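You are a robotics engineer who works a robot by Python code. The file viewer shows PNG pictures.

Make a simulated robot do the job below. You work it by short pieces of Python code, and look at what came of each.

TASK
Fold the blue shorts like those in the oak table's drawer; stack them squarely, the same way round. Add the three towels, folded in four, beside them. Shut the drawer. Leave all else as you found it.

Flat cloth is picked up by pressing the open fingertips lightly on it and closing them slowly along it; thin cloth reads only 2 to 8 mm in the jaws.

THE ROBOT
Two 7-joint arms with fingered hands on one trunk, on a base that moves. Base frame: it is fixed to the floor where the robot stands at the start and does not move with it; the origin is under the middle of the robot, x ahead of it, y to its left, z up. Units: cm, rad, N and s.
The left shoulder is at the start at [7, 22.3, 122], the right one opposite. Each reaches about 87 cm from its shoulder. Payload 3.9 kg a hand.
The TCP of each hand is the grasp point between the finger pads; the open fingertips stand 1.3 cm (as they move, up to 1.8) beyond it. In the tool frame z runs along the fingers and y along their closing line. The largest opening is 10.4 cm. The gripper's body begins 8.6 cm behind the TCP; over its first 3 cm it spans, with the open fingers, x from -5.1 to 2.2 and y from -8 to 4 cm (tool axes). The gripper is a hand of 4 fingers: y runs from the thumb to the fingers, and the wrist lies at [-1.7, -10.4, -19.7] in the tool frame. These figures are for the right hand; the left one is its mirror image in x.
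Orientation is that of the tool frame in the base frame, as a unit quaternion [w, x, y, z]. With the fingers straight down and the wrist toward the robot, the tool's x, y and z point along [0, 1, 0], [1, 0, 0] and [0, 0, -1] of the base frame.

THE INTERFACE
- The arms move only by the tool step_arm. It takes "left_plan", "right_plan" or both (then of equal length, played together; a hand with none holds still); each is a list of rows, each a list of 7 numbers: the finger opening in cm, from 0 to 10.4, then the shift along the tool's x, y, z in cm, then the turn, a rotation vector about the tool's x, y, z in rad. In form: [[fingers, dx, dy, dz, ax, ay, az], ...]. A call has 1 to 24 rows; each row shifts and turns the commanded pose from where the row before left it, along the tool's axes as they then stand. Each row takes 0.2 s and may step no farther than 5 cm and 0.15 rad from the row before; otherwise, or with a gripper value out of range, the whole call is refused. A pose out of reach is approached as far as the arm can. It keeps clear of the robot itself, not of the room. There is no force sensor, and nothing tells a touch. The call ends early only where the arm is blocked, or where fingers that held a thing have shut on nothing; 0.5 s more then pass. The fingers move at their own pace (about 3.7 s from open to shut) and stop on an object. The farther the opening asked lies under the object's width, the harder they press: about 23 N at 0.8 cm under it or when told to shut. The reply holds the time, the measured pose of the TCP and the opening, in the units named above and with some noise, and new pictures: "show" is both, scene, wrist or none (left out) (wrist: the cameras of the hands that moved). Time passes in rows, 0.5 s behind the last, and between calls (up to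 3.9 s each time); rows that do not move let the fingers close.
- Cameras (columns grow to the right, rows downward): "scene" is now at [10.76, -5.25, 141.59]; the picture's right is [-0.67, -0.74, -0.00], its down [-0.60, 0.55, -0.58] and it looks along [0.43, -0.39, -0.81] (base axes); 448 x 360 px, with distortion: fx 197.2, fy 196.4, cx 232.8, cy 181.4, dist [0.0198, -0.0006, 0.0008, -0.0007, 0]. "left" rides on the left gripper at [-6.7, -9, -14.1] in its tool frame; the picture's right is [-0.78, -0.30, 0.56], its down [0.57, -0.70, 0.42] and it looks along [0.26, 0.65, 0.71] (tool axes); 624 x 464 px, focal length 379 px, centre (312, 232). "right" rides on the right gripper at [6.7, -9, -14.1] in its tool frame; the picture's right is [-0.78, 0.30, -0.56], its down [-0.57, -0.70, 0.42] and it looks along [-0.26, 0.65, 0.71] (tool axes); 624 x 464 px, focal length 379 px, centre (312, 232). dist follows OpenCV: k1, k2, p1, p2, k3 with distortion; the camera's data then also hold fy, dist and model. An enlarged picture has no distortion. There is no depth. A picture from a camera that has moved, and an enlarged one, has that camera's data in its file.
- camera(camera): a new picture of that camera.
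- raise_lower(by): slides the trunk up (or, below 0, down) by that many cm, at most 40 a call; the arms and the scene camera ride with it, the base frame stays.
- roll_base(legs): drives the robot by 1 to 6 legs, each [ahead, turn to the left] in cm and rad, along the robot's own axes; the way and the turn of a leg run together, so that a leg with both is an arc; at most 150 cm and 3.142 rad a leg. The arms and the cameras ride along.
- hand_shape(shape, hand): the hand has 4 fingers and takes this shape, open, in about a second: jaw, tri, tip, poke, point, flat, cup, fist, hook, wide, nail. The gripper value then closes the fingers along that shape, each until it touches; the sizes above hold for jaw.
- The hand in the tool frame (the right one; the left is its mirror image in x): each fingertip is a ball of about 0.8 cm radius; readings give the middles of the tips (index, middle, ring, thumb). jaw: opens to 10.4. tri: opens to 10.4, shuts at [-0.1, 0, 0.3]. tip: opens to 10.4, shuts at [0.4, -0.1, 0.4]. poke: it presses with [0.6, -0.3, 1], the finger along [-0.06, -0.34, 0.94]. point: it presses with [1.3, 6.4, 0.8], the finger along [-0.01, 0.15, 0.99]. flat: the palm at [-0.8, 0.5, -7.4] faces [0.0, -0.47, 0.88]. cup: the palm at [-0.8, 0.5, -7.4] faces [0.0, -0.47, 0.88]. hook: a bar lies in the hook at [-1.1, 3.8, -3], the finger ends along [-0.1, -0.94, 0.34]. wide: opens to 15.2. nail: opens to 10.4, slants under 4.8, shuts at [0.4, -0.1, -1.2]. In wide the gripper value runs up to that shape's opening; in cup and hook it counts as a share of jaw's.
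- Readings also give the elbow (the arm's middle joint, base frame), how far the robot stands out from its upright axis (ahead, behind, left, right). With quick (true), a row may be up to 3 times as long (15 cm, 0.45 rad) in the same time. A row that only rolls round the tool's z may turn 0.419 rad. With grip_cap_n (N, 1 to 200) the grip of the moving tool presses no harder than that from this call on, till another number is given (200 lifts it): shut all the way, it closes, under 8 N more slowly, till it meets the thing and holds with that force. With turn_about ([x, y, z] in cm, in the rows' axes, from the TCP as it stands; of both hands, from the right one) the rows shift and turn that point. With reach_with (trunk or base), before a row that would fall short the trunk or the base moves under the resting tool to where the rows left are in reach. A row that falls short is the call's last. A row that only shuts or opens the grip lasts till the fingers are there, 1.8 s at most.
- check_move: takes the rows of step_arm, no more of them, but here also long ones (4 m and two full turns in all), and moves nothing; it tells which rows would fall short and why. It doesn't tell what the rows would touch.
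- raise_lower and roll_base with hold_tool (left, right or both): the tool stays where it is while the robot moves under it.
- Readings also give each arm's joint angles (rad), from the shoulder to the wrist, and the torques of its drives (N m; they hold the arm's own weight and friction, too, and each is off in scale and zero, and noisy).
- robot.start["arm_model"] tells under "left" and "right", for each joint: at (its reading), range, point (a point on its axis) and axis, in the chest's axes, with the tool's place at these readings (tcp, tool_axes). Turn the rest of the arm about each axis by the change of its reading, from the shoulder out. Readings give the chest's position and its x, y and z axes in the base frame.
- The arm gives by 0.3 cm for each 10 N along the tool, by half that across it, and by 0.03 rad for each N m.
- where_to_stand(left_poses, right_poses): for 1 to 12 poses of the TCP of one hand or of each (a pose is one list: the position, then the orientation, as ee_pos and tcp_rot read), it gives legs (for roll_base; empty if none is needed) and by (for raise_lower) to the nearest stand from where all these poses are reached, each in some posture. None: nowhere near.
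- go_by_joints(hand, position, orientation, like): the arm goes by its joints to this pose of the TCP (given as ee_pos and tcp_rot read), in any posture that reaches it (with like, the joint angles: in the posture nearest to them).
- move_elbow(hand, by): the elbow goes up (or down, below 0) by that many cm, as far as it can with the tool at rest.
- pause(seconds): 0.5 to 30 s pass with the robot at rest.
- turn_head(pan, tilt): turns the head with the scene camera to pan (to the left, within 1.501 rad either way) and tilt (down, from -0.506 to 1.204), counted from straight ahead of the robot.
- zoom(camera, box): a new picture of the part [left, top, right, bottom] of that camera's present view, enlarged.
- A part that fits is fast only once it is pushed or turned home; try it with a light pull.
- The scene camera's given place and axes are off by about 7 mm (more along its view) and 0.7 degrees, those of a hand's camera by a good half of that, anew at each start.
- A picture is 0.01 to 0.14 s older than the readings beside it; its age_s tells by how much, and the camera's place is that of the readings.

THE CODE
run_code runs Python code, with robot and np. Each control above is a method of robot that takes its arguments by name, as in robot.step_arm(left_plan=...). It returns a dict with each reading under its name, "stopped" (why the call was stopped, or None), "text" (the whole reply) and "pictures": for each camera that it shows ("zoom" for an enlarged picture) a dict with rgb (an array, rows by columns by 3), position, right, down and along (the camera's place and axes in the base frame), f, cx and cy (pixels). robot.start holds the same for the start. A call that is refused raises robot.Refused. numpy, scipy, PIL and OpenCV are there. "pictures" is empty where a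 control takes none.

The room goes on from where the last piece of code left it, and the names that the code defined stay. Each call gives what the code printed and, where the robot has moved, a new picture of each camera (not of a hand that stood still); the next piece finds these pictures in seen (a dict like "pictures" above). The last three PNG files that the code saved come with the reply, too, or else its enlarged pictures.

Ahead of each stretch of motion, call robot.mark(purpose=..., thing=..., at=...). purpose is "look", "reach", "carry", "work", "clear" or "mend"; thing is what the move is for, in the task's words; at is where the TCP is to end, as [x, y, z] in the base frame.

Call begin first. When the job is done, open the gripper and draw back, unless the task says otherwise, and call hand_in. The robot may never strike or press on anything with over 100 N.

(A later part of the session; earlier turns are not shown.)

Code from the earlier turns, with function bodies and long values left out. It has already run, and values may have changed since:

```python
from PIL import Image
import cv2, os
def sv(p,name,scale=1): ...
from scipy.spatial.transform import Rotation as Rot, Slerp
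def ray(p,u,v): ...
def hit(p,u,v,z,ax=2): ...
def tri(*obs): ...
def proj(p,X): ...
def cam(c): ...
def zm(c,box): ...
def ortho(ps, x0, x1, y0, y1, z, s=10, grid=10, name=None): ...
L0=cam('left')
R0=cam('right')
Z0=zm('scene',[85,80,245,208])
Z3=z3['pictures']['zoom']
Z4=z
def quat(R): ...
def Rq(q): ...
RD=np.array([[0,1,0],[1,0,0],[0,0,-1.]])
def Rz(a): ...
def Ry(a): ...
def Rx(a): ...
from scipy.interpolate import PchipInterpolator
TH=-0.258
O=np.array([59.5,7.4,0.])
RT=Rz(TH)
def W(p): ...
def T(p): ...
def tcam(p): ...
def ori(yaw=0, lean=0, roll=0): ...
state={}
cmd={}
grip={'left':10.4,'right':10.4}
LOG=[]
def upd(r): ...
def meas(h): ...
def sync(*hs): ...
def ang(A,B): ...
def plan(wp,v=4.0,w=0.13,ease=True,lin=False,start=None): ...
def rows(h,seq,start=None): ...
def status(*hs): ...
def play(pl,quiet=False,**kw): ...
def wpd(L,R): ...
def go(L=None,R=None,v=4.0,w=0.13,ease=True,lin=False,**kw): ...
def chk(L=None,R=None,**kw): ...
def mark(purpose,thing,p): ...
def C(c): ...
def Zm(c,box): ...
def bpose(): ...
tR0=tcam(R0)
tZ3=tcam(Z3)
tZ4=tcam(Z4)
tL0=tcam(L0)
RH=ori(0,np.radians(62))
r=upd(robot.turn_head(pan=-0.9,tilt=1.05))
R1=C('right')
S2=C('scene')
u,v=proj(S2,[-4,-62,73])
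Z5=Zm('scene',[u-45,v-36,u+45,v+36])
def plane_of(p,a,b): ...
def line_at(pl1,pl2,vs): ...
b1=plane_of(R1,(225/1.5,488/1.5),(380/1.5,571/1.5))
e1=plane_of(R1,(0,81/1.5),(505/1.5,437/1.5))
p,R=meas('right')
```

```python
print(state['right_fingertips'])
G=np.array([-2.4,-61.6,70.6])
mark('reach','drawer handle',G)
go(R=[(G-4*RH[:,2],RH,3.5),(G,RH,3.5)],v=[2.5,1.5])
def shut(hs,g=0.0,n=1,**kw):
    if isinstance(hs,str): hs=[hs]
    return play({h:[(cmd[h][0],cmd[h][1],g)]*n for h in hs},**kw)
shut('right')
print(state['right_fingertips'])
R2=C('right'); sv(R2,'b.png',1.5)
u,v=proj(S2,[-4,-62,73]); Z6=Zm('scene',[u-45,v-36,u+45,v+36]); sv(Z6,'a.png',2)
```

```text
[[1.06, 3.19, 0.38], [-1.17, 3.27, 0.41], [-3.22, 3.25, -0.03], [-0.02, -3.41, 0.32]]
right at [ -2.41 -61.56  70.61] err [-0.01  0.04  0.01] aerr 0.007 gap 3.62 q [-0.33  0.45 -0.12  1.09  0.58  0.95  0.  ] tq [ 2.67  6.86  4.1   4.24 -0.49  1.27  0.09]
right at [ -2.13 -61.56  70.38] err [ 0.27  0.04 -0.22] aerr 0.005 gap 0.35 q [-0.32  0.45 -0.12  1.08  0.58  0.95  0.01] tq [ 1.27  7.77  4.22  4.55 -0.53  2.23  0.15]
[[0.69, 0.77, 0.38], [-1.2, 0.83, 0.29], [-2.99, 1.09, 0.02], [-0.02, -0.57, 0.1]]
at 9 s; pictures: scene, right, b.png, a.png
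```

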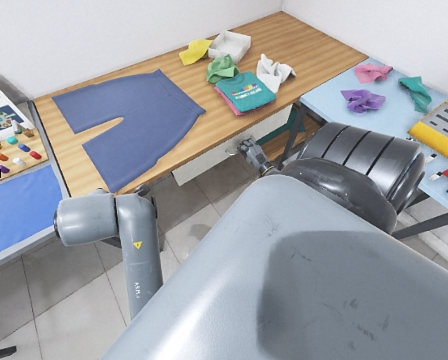

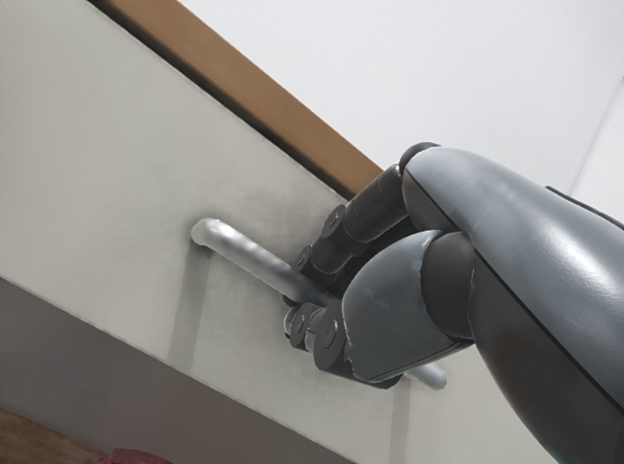

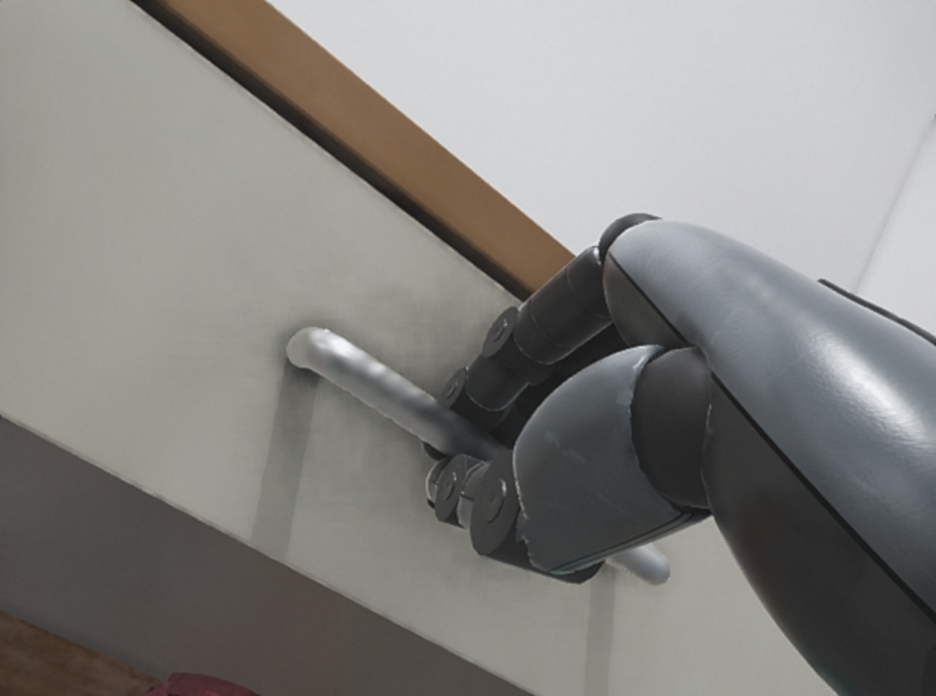

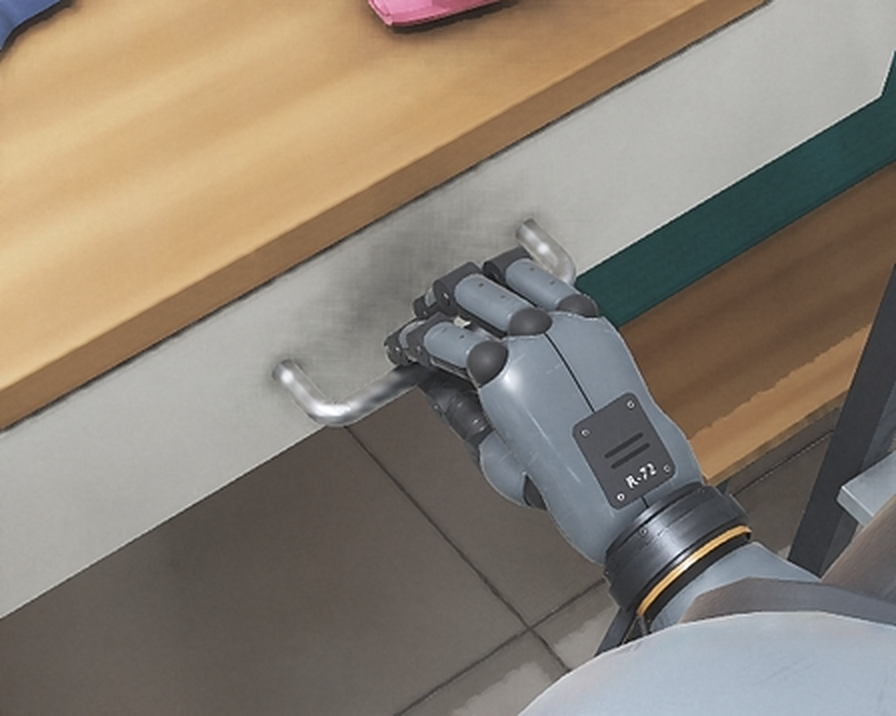

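```python
G2=G+[-26,0,-0.1]
mark('work','drawer',G2)
go(R=[(G2,RH,0)],v=2.2)
S3=C('scene'); sv(S3,'a.png',2)
u,v=proj(S3,[-10,-58,68]); Z7=Zm('scene',[u-90,v-72,u+90,v+72]); sv(Z7,'b.png',2)
```

```text
right at [-28.17 -61.48  70.36] err [ 0.23  0.12 -0.14] aerr 0.007 gap 0.32 q [-0.84  0.38 -0.19  1.25  0.48  1.32  0.03] tq [-9.54  5.34  4.28  1.67  0.28  2.38  0.12]
at 12 s; pictures: scene, right, a.png, b.png
```

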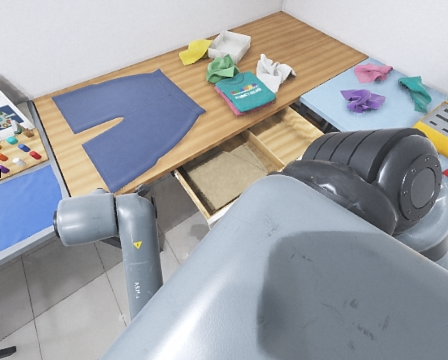

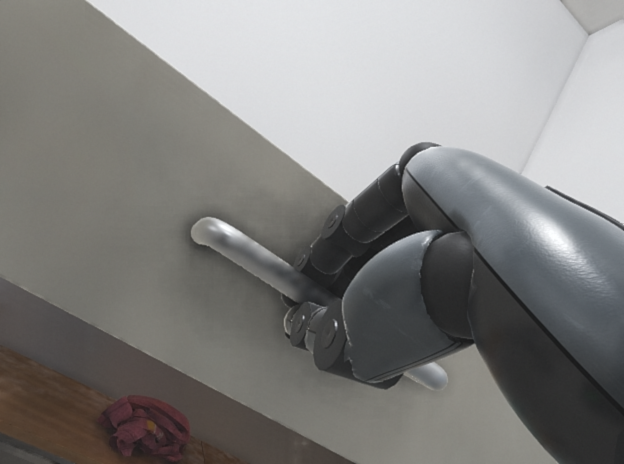

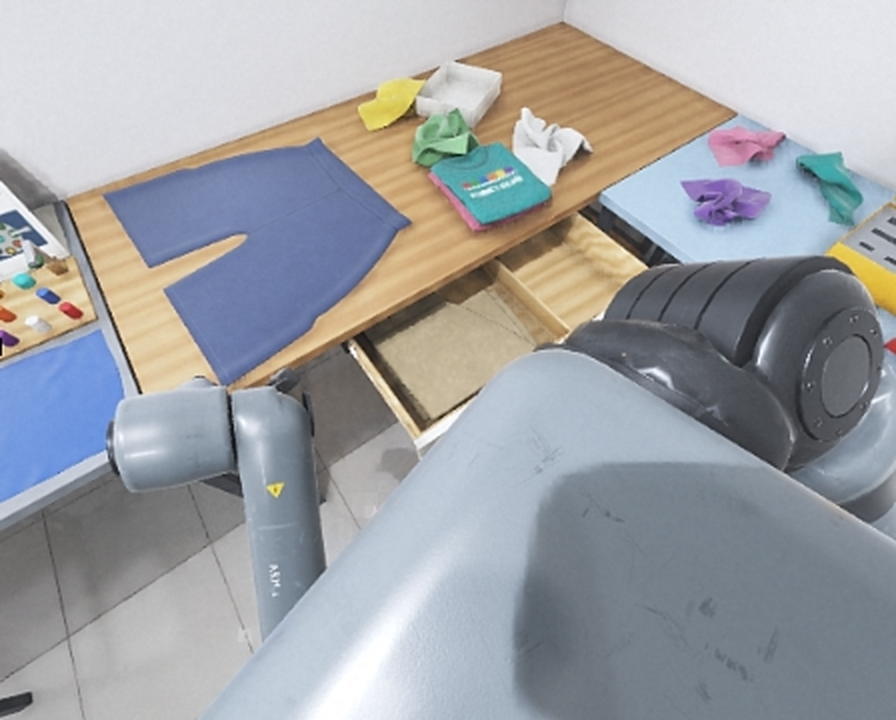

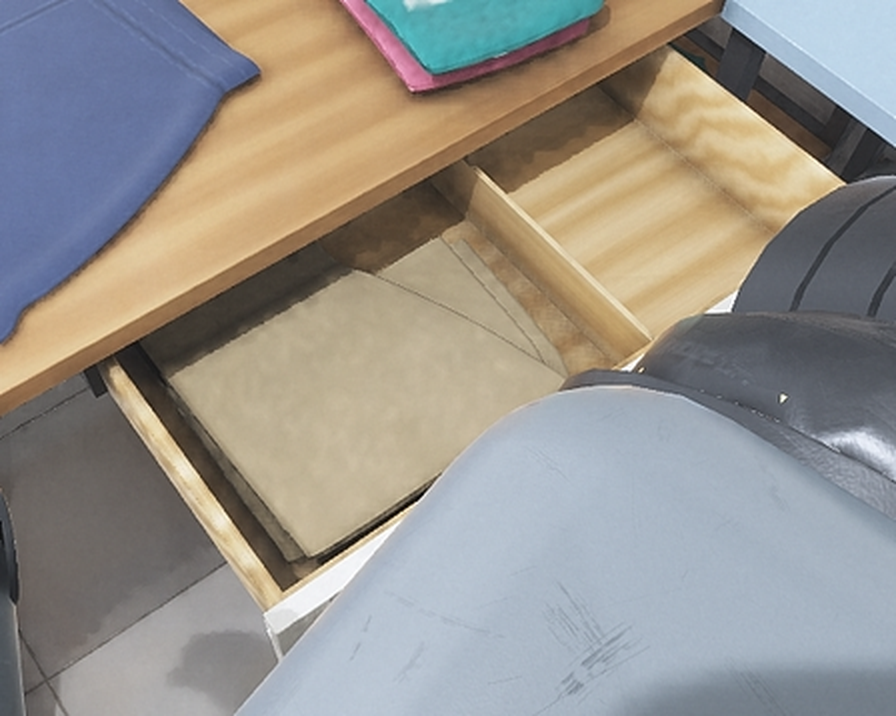

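```python
u,v=proj(S3,[-8,-50,68]); Z8=Zm('scene',[u-48,v-38,u+48,v+38]); sv(Z8,'a.png',2.4)
im=ortho([Z7,Z8],-32,15,-100,-25,69,s=14,grid=5,name='b.png')
g=cv2.cvtColor(Z8['rgb'].astype(np.uint8),cv2.COLOR_RGB2GRAY); g=cv2.createCLAHE(4,(6,6)).apply(g); Image.fromarray(g).resize((1075,852),Image.LANCZOS).save('c.png')
```

```text
at 12 s; pictures: a.png, b.png, c.png
```

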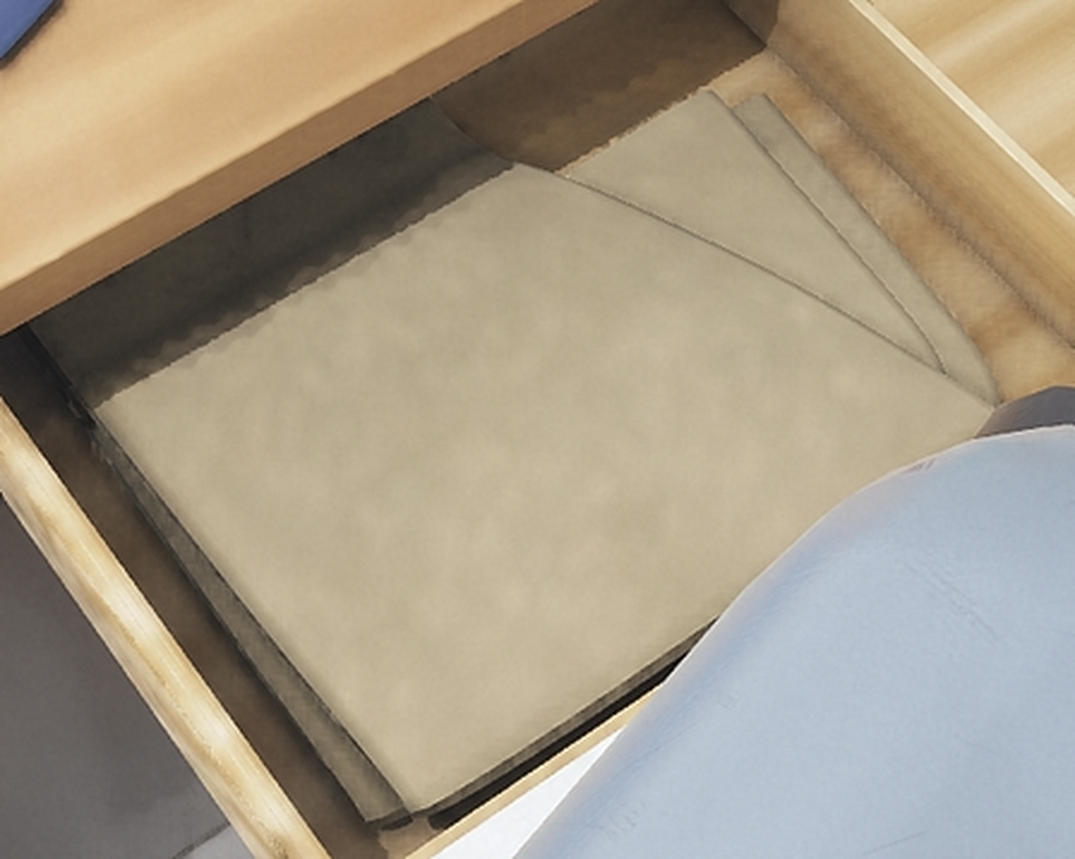

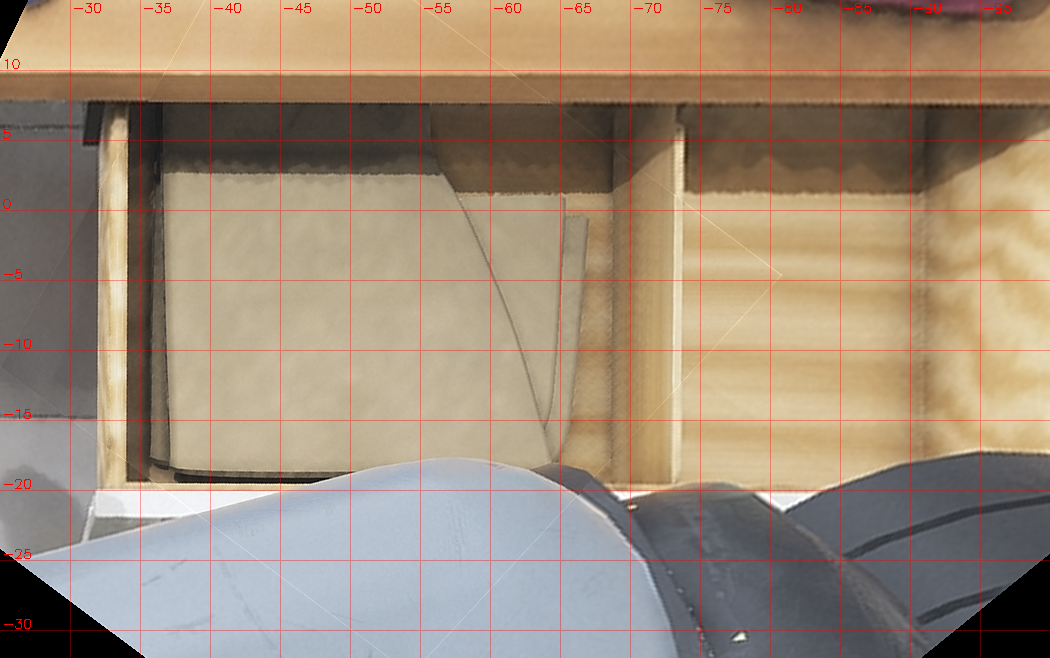

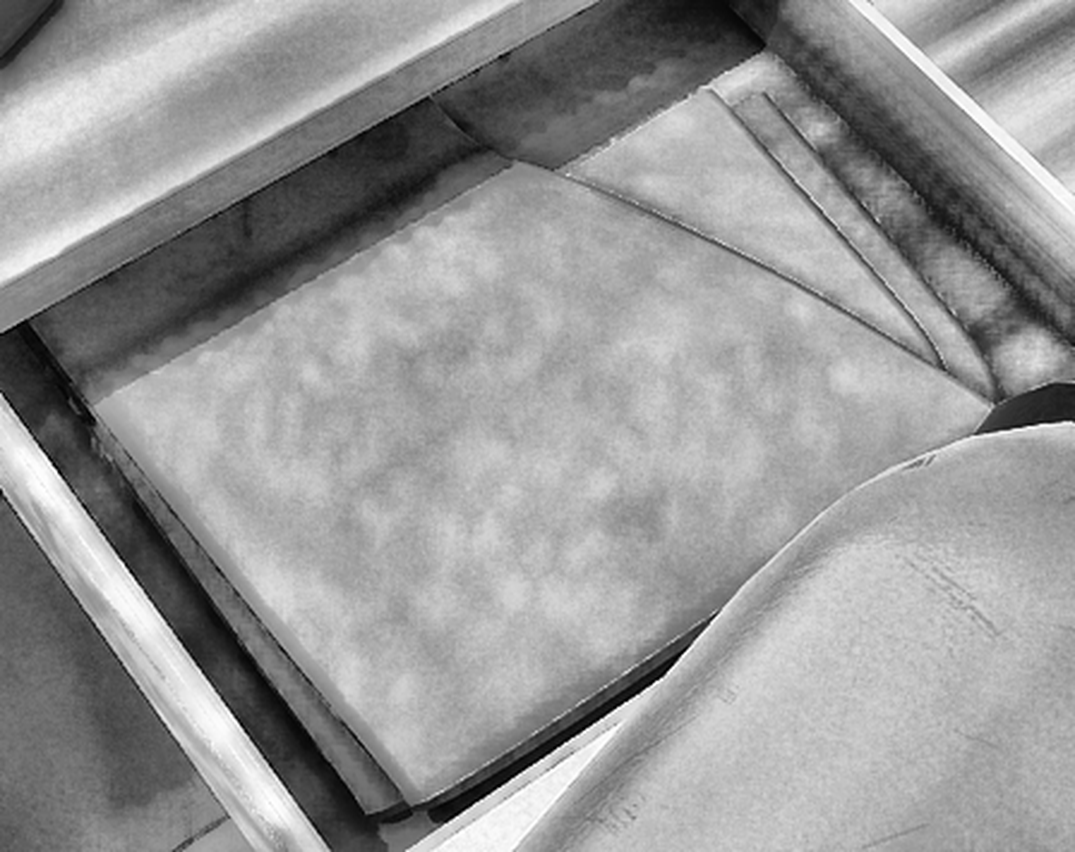

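```python
G3=G+[-32,0,-0.1]
mark('work','drawer',G3)
go(R=[(G3,RH,0)],v=1.6)
print(state['stands out'])
S4=C('scene')
u,v=proj(S4,[-8,-50,68]); Z9=Zm('scene',[u-48,v-38,u+48,v+38]); sv(Z9,'a.png',2.4)
u,v=proj(S4,[-1,-52,68]); Z10=Zm('scene',[u-37,v-30,u+37,v+30])
def gam(rgb,g=0.5): return (255*(rgb/255.)**g).astype(np.uint8)
Image.fromarray(gam(Z10['rgb'],0.6)).resize((1075,870),Image.LANCZOS).save('c.png')
im=ortho([Z9,Z10],-30,12,-80,-28,69,s=20,grid=5,name='b.png')
```

```text
right at [-34.09 -61.49  70.37] err [ 0.31  0.11 -0.13] aerr 0.010 gap 0.3 q [-0.9   0.36 -0.22  1.18  0.46  1.45  0.05] tq [-12.27   4.89   4.05   0.5    0.47   2.35   0.16]
[52.0, 24.0, 28.0, 48.0]
at 14 s; pictures: scene, right, a.png, c.png, b.png
```

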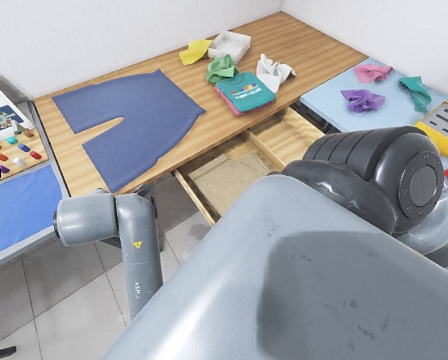

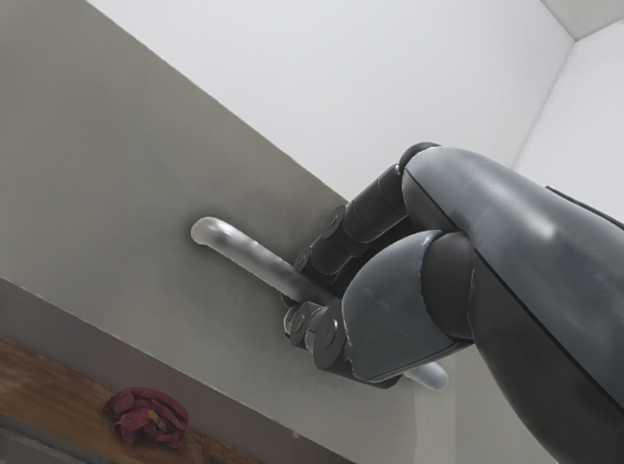

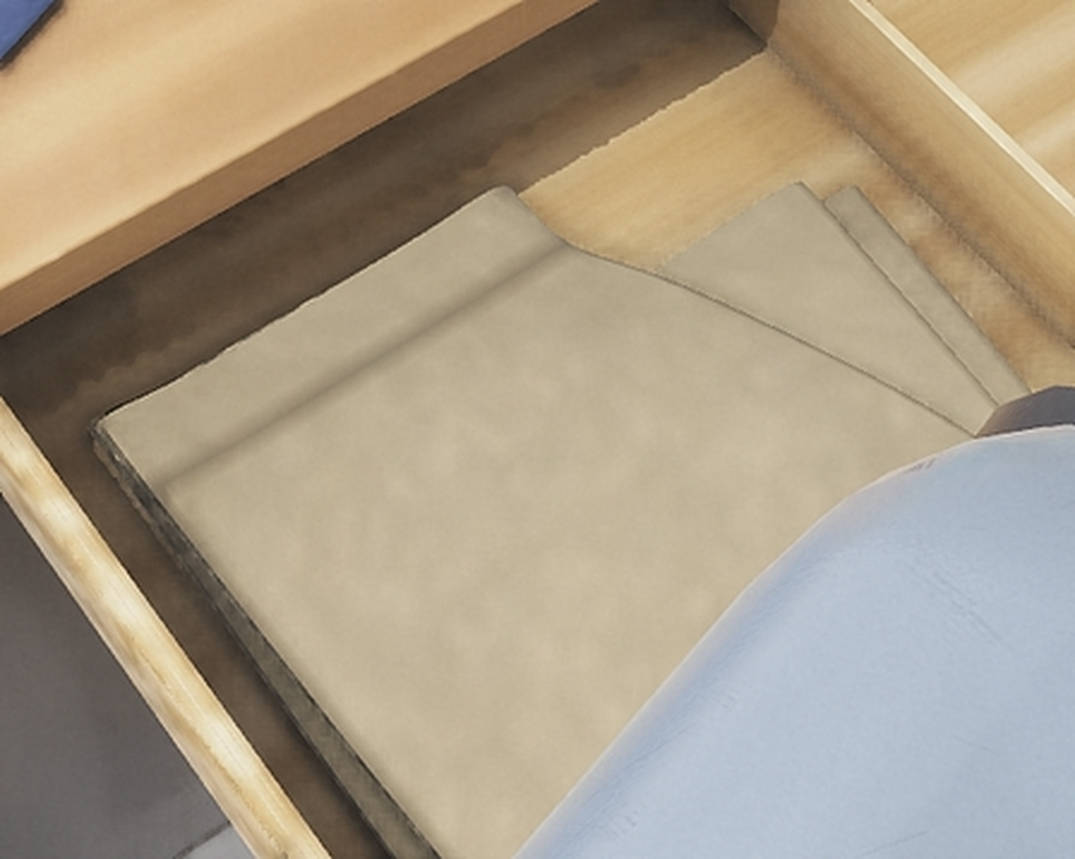

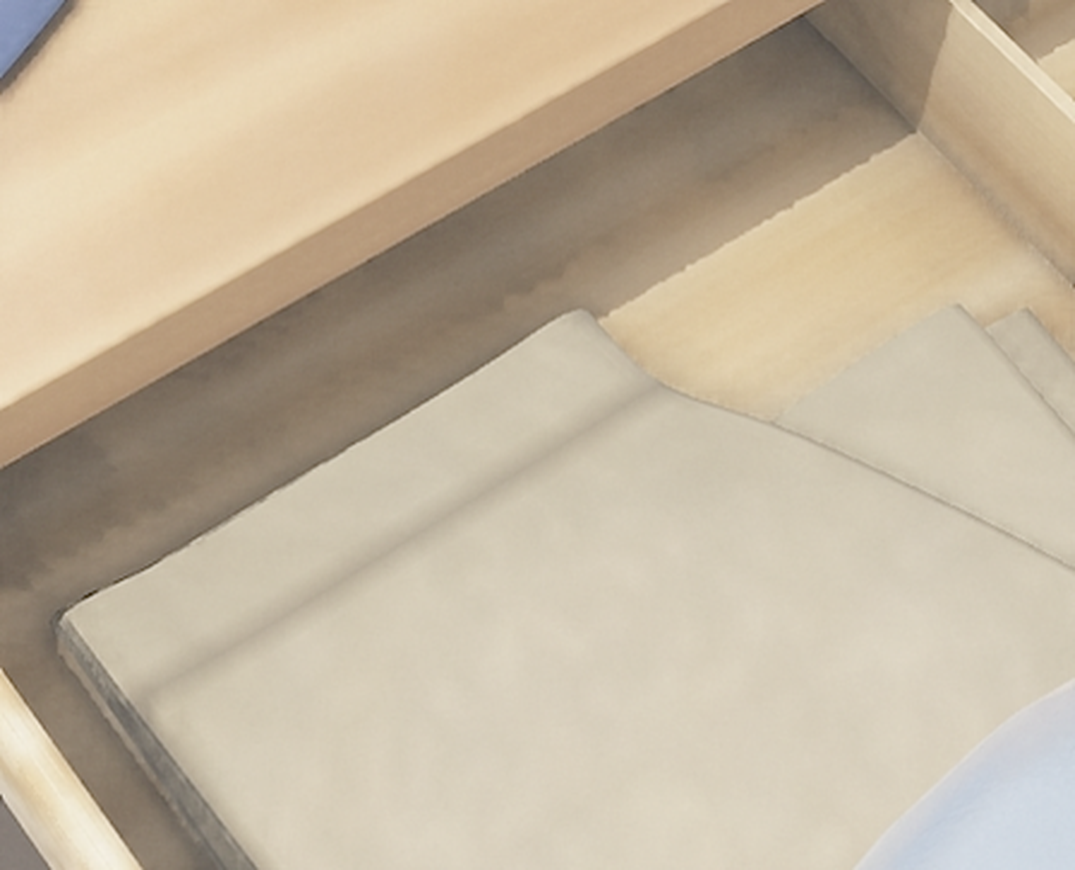

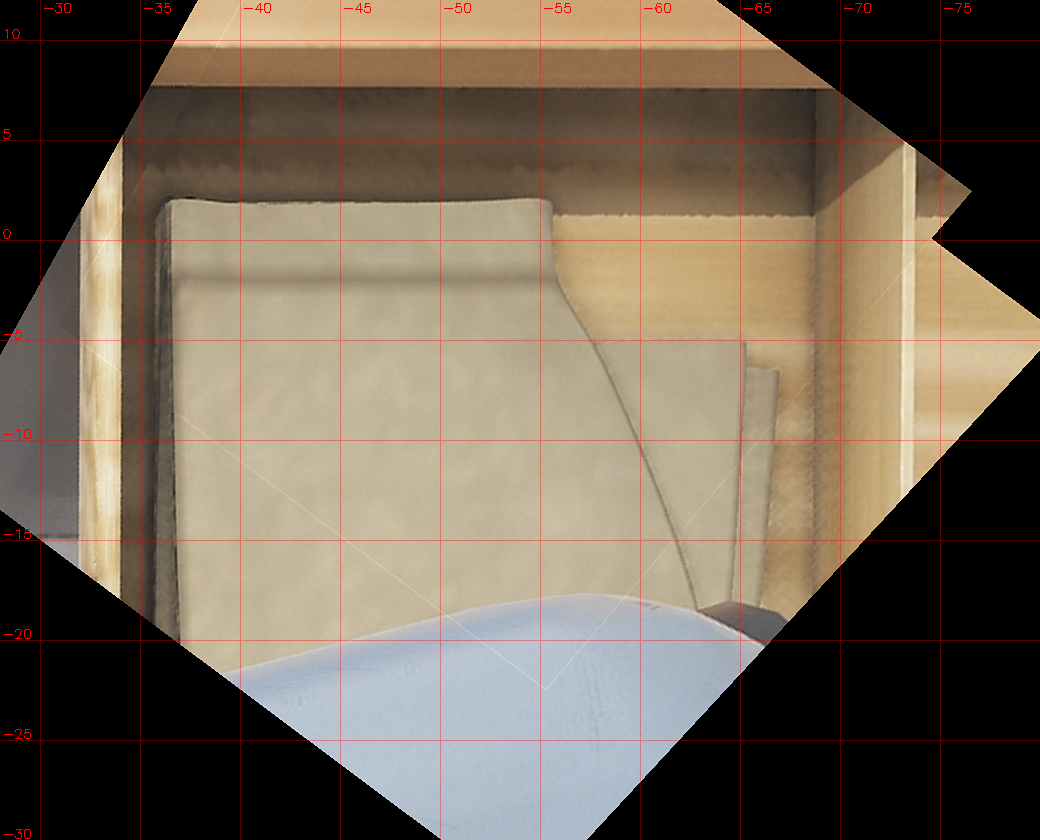

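```python
ZT=79.6
Zs=Zm('scene',[45,60,215,200])
im=ortho([S4,Zs],-8,75,-110,8,80.3,s=10,grid=5,name='a.png')
def probe(h,pb,Rb):
    p=T(pb); R=RT.T@Rb
    r=robot.check_move(**{h+'_plan':rows(h,[(p,R,grip[h])])}); return r['text'].split('\n')[0][:230]
for z in (90,75,62):
    for x in (30,22,16,10):
        print(z,x,probe('left',[x,3,z],Rz(-1.2)@RD))
```

```text
90 30 every row is in reach
90 22 left hand would fall short: row 1 (row 1: the arm would meet the robot's body; short by 12.4 cm and 0.681 rad; the last pose is in reach with the trunk moved by 5.0 cm; with reach_with the robot looks for a place from which the ro
90 16 left hand would fall short: row 1 (row 1: the arm would meet the robot's body; short by 18.8 cm and 0.803 rad; the last pose is in reach with the trunk moved by 10.0 cm; with reach_with the robot looks for a place from which the r
90 10 left hand would fall short: row 1 (row 1: the arm would meet the robot's body; short by 22.7 cm and 0.785 rad; the last pose is in reach with the trunk moved by 10.0 cm; with reach_with the robot looks for a place from which the r
75 30 every row is in reach
75 22 every row is in reach
75 16 every row is in reach
75 10 every row is in reach
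62 30 every row is in reach
62 22 every row is in reach
62 16 every row is in reach
62 10 every row is in reach
at 14 s; pictures: scene, a.png
```

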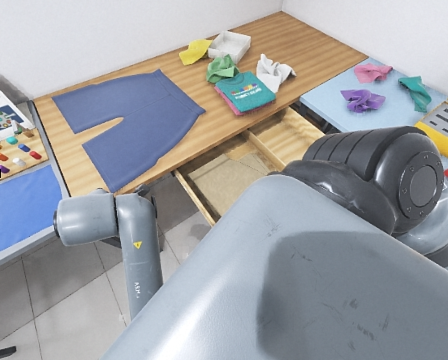

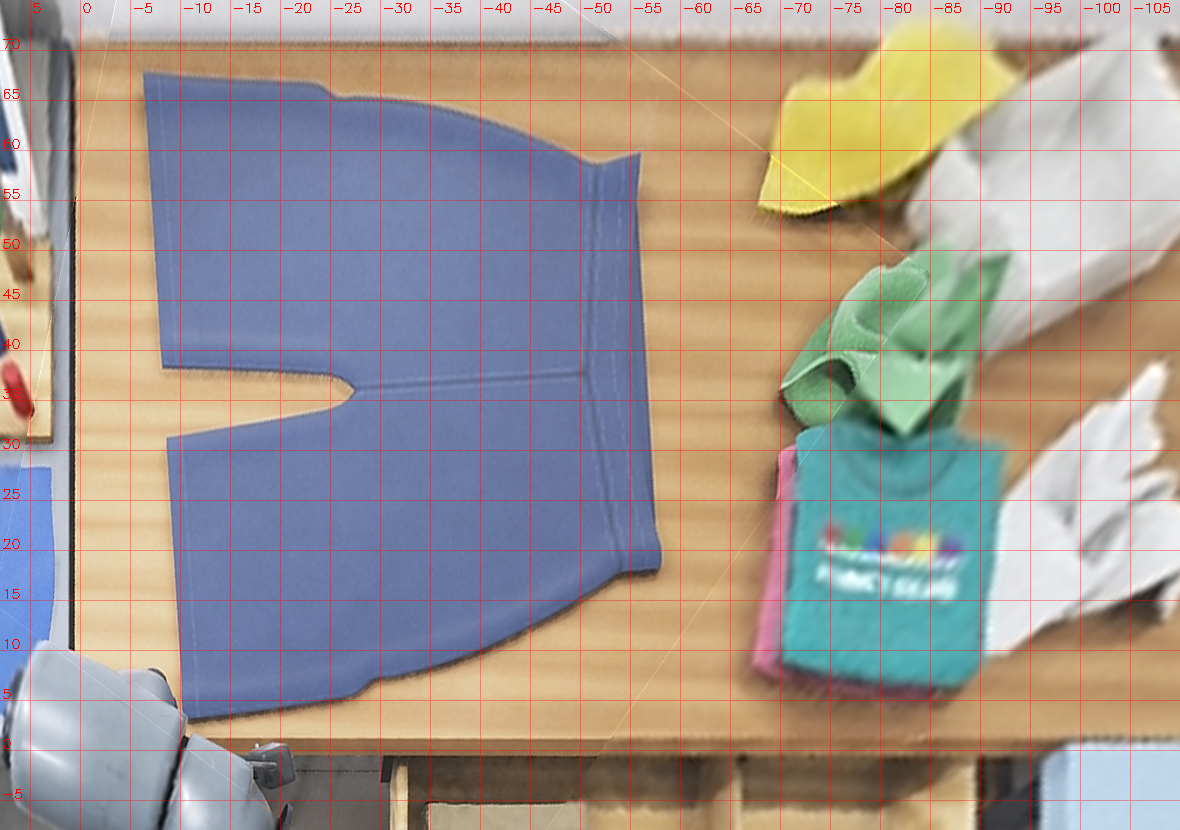

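```python
for z in (75,62):
    for x in (5,0,-5,-10):
        print(z,x,probe('left',[x,0,z],Rz(-1.57)@RD))
# fingers pointing back at the body
for z in (100,90,80,70):
    for x in (20,12,6,0):
        print('h',z,x,probe('left',[x,0,z],Rz(-1.57)@Ry(-1.2)@RD)[:150])
```

```text
75 5 every row is in reach
75 0 left hand would fall short: row 1 (row 1: the arm would meet the robot's body; short by 24.5 cm and 0.82 rad; no clear posture reaches the last pose from here; it does with the base -10.0 cm ahead and 0.0 to the left; it does with
75 -5 left hand would fall short: row 1 (row 1: the arm would meet the robot's body; short by 34.0 cm and 1.03 rad; no clear posture reaches the last pose from here; it does with the base -10.0 cm ahead and 0.0 to the left; with reach_w
75 -10 left hand would fall short: row 1 (row 1: the arm would meet the robot's body; short by 41.1 cm and 1.152 rad; no clear posture reaches the last pose from here; it does with the base 20.0 cm ahead and 0.0 to the left; with reach_w
62 5 every row is in reach
62 0 left hand would fall short: row 1 (row 1: the arm would meet the robot's body; short by 5.4 cm and 0.157 rad; no clear posture reaches the last pose from here; it does with the base -10.0 cm ahead and 0.0 to the left; it does with
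62 -5 left hand would fall short: row 1 (row 1: the arm would meet the robot's body; short by 13.0 cm and 0.367 rad; no clear posture reaches the last pose from here; it does with the base -10.0 cm ahead and 0.0 to the left; with reach_
62 -10 left hand would fall short: row 1 (row 1: the arm would meet the robot's body; short by 20.8 cm and 0.541 rad; no clear posture reaches the last pose from here; it does with the base 20.0 cm ahead and 0.0 to the left; with reach_w
h 100 20 every row is in reach
h 100 12 left hand would fall short: row 1 (row 1: the arm would meet the robot's body; short by 26.5 cm and 1.518 rad; the last pose is in reach with the trun
h 100 6 left hand would fall short: row 1 (row 1: the arm would meet the robot's body; short by 32.1 cm and 1.571 rad; the last pose is in reach with the trun
h 100 0 left hand would fall short: row 1 (row 1: the arm would meet the robot's body; short by 35.7 cm and 1.518 rad; the last pose is in reach with the trun
h 90 20 every row is in reach
h 90 12 every row is in reach
h 90 6 every row is in reach
h 90 0 left hand would fall short: row 1 (row 1: the arm would meet the robot's body; short by 31.6 cm and 1.361 rad; another posture of the arm reaches the 
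h 80 20 every row is in reach
h 80 12 every row is in reach
h 80 6 every row is in reach
h 80 0 every row is in reach
h 70 20 every row is in reach
h 70 12 every row is in reach
h 70 6 every row is in reach
h 70 0 every row is in reach
at 14 s; pictures: scene
```

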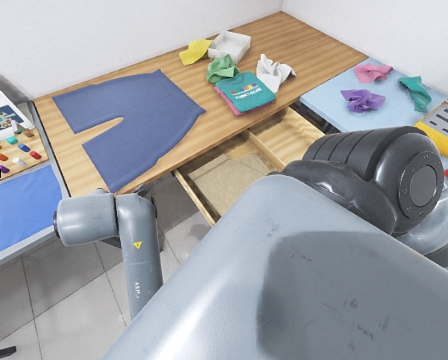

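```python
mark('work','drawer',G)
go(R=[(G+[-3,0,-0.1],RH,0),(G+[0.1,0,-0.05],RH,0)],v=[2.8,1.2])
R3=C('right')
print('bench foot',hit(tZ3,618/2,503/2,0),'blue table foot',hit(tZ3,698/2,522/2,0))
print('L0 feet',hit(tL0,660/1.5,545/1.5,0),hit(tL0,700/1.5,535/1.5,0),hit(tL0,338/1.5,612/1.5,0))
for z in (30,45): print('bench corner',hit(tZ3,665/2,392/2,z), 'shelf',hit(tZ3,757/2,412/2,z))
print('leg top',hit(tL0,440/1.5,365/1.5,3,0),hit(tL0,480/1.5,350/1.5,3,0))
Za=Zm('scene',[150,90,340,242]); sv(Za,'a.png',2)
Zb=Zm('scene',[0,170,200,330]); sv(Zb,'b.png',2)
```

```text
right at [ -2.65 -61.73  70.06] err [-0.35 -0.13 -0.49] aerr 0.002 gap 0.24 q [-0.32  0.44 -0.12  1.07  0.57  0.96  0.  ] tq [ 9.12 10.92  7.    9.8  -1.12  3.29  0.2 ]
bench foot [  5.29 -94.5    0.  ] blue table foot [  -1.49 -101.78    0.  ]
L0 feet [4.63 7.02 0.  ] [ 4.73 -0.06  0.  ] [ 6.49 84.92  0.  ]
bench corner [  3.38 -91.84  30.  ] shelf [ -3.06 -98.83  30.  ]
bench corner [ -2.98 -82.81  45.  ] shelf [ -8.55 -88.86  45.  ]
leg top [ 3.   -0.29 75.22] [ 3.   -3.66 74.9 ]
at 17 s; pictures: scene, right, a.png, b.png
```

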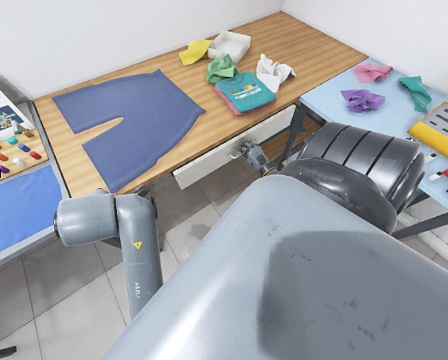

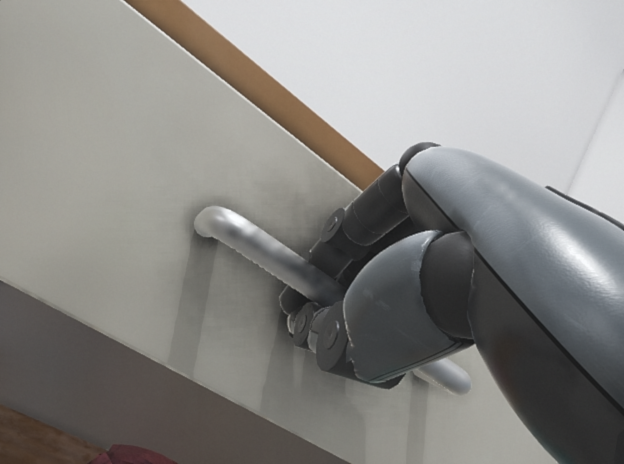

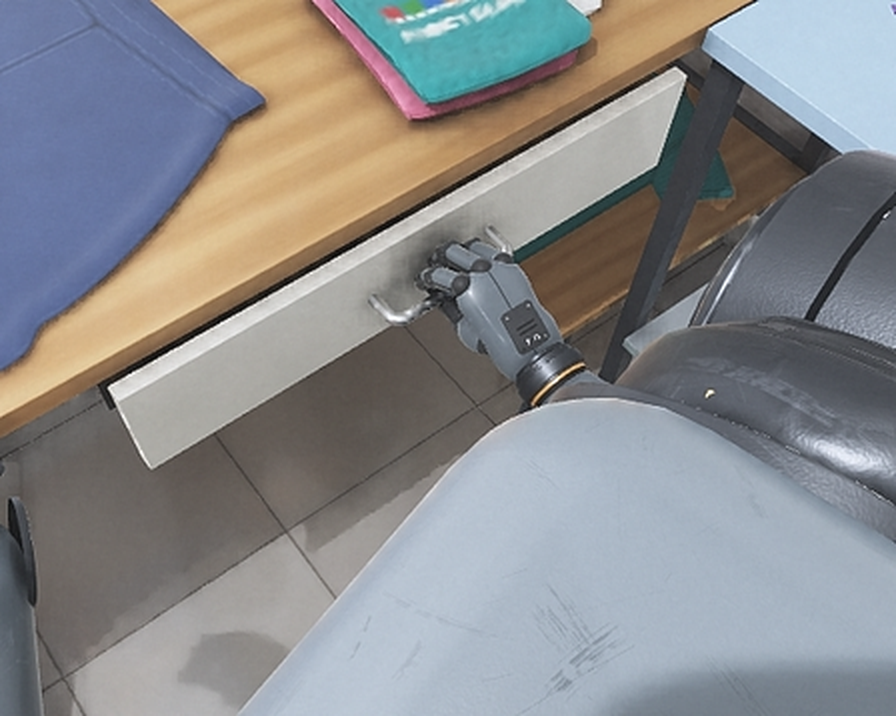

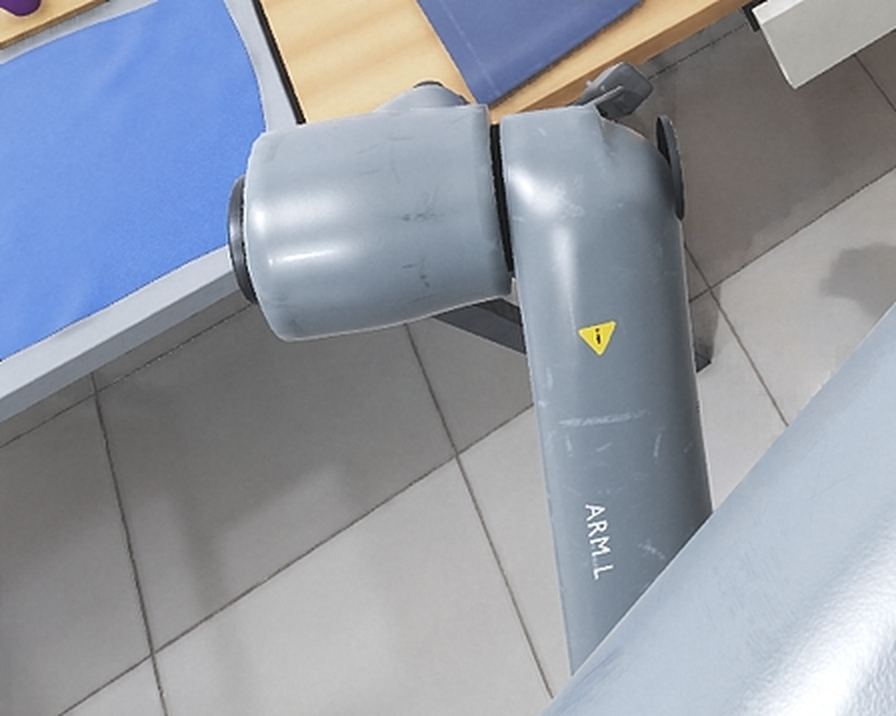

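```python
mark('clear','drawer handle',[-12,-40,95])
play({'right':[(G+[-0.6,0,0],RH,3.6)]*3},quiet=True)
go(R=[(G-9*RH[:,2]+[-0.5,0,0],RH,4.5),([-14,-56,85],ori(0.1,0.6),6),([-12,-40,95],ori(0.26,0.1),6)],v=[2.5,4,4])
def drive(legs,**kw):
    r=upd(robot.roll_base(legs=legs,**kw)); LOG.append(r['text']); sync()
    print('base',bpose(),'stopped',r['stopped'],[l for l in r['text'].split('\n') if l.split(':')[0] not in r]); return r
b=bpose(); d=np.array([-40,-39])-b[:2]; a=np.arctan2(d[1],d[0])
mark('reach','blue shorts',[0,-61,95])
drive([[0,float(a-b[2])],[float(np.linalg.norm(d)),0],[0,float(-a)]])
r=upd(robot.turn_head(pan=0,tilt=0.95))
status()
S5=C('scene'); sv(S5,'a.png',2)
```

```text
right at [-13.22 -47.12  91.54] err [-1.22 -7.12 -3.46] aerr 0.196 gap 5.86 q [-1.16  1.09  0.15  2.51 -0.29 -0.49  1.28] tq [-1.06  2.48  5.81  4.86 -0.72  0.48 -0.02]
base [-39.97 -39.2   -0.01] stopped None []
left at [  3.94 -40.39  90.89] err [ 0.02 -0.03 -0.01] aerr 0.002 gap 10.37 q [ 0.01 -0.06 -0.82  2.06 -0.49 -1.62  0.67] tq [ 7.26 -6.27 -0.59  7.81 -1.15  0.62  0.01]
right at [ -5.66 -74.33  91.55] err [ 0.02  0.06 -0.02] aerr 0.003 gap 5.86 q [-1.16  1.08  0.15  2.51 -0.29 -0.49  1.27] tq [-1.41  3.44  5.59  5.46 -0.82  0.39  0.04]
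at 30 s; pictures: scene, right, left, a.png
```

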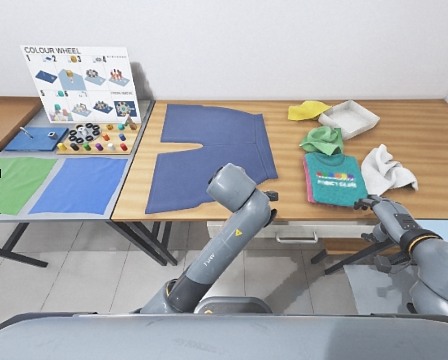

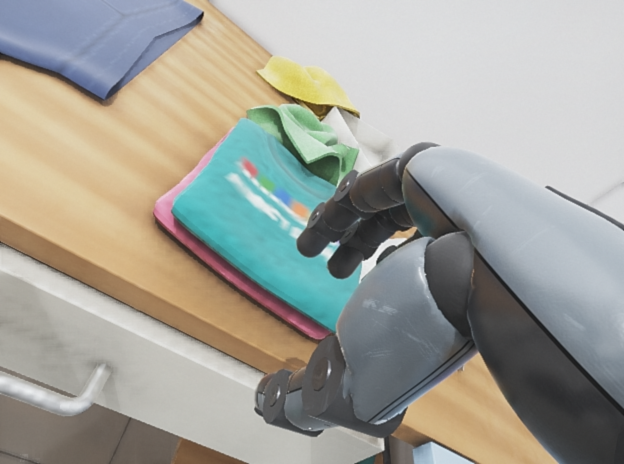

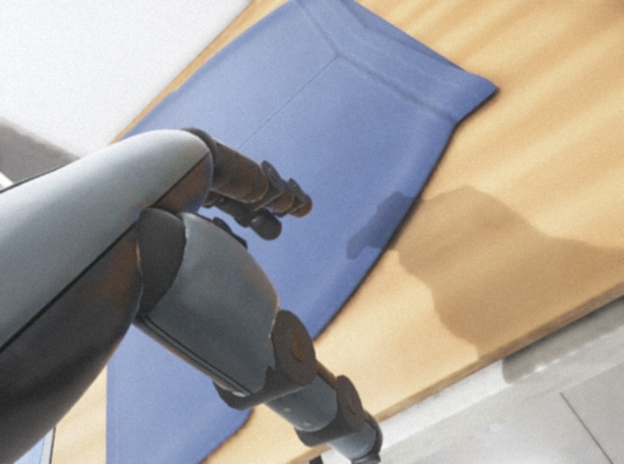

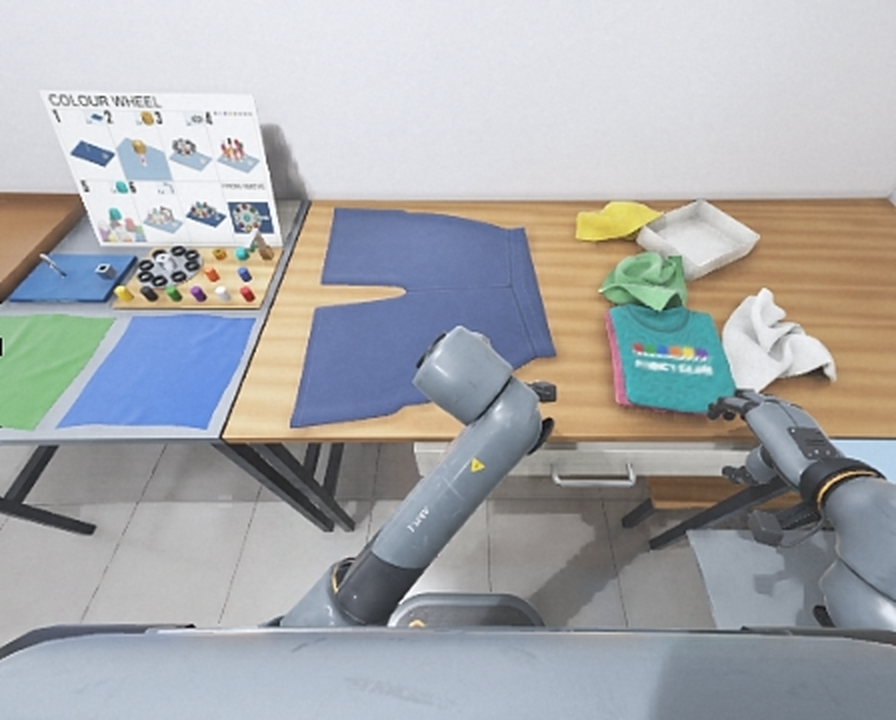

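```python
print(LOG[-2]); 
print(state['time_s'], bpose()); status()
S5=C('scene'); L5=C('left'); R5=C('right')
Zs5=Zm('scene',[120,85,300,229]); Zs6=Zm('scene',[270,85,430,213])
im=ortho([S5,Zs5,Zs6],-8,75,-120,8,80.3,s=9,grid=5,name='a.png')
for z in (20,30,40): print('base front',hit(S5,235,297,z)-np.r_[bpose()[:2],0],hit(S5,272,312,z)-np.r_[bpose()[:2],0])
ortho([L5],-5,60,-70,-15,80.3,s=12,grid=5,name='b.png');
ortho([R5],-5,70,-100,-35,80.3,s=12,grid=5,name='c.png');
```

```text
time_s: 21.0
left_ee_pos: [43.98, -0.71, 90.97]
left_tcp_rot: [0.0, 0.706, 0.708, 0.001]
left_finger_gap: 10.37
left_shape: jaw
left_fingertips: [[-1.22, 5.84, 0.37], [1.15, 6.0, 0.33], [3.55, 6.03, -0.02], [-0.01, -5.96, 0.14]]
left_joint angles: [-0.021, -0.103, -0.81, 2.054, -0.527, -1.607, 0.627]
left_joint torques: [7.19, -7.07, -1.03, 7.8, -1.11, 0.64, 0.02]
left_elbow: [8.49, 17.18, 93.39]
right_ee_pos: [34.69, -34.79, 91.54]
right_tcp_rot: [0.107, 0.719, 0.68, 0.095]
right_finger_gap: 5.86
right_shape: jaw
right_fingertips: [[1.01, 3.75, 0.39], [-1.04, 3.74, 0.5], [-3.32, 3.66, 0.07], [0.01, -3.93, 0.33]]
right_joint angles: [-1.159, 1.087, 0.152, 2.508, -0.286, -0.49, 1.278]
right_joint torques: [-1.06, 2.48, 5.81, 4.86, -0.72, 0.48, -0.02]
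right_elbow: [-12.1, -44.99, 119.01]
right hand out of reach, approached as far as the arm can: row 12 (row 12: joint 1, 4 at its end (1 is at the shoulder); short by 1.5 cm and 0.035 rad)
right joints allow a turn about the tool's z of: [0.0, -0.175]
trunk travel left (down, up): [-67.3, 26.7]
robot x, y, heading: [0.13, -0.06, 0.003]
stands out: [52.0, 24.0, 28.0, 53.0]
chest position: [-0.06, -0.05, 121.94]
chest axes: [[1.0, 0.0001, 0.0005], [-0.0001, 1.0, 0.0002], [-0.0005, -0.0002, 1.0]]
head pan, tilt: [-0.901, 1.052]
30.0 [-39.97 -39.2   -0.01]
left at [  3.94 -40.39  90.89] err [ 0.02 -0.03 -0.01] aerr 0.002 gap 10.37 q [ 0.01 -0.06 -0.82  2.06 -0.49 -1.62  0.67] tq [ 7.26 -6.27 -0.59  7.81 -1.15  0.62  0.01]
right at [ -5.66 -74.33  91.55] err [ 0.02  0.06 -0.02] aerr 0.003 gap 5.86 q [-1.16  1.08  0.15  2.51 -0.29 -0.49  1.27] tq [-1.41  3.44  5.59  5.46 -0.82  0.39  0.04]
base front [23.75 -1.54 20.  ] [ 17.07 -20.33  20.  ]
base front [22.84 -1.44 30.  ] [ 16.71 -18.68  30.  ]
base front [21.93 -1.33 40.  ] [ 16.35 -17.03  40.  ]
at 30 s; pictures: a.png, b.png, c.png
```

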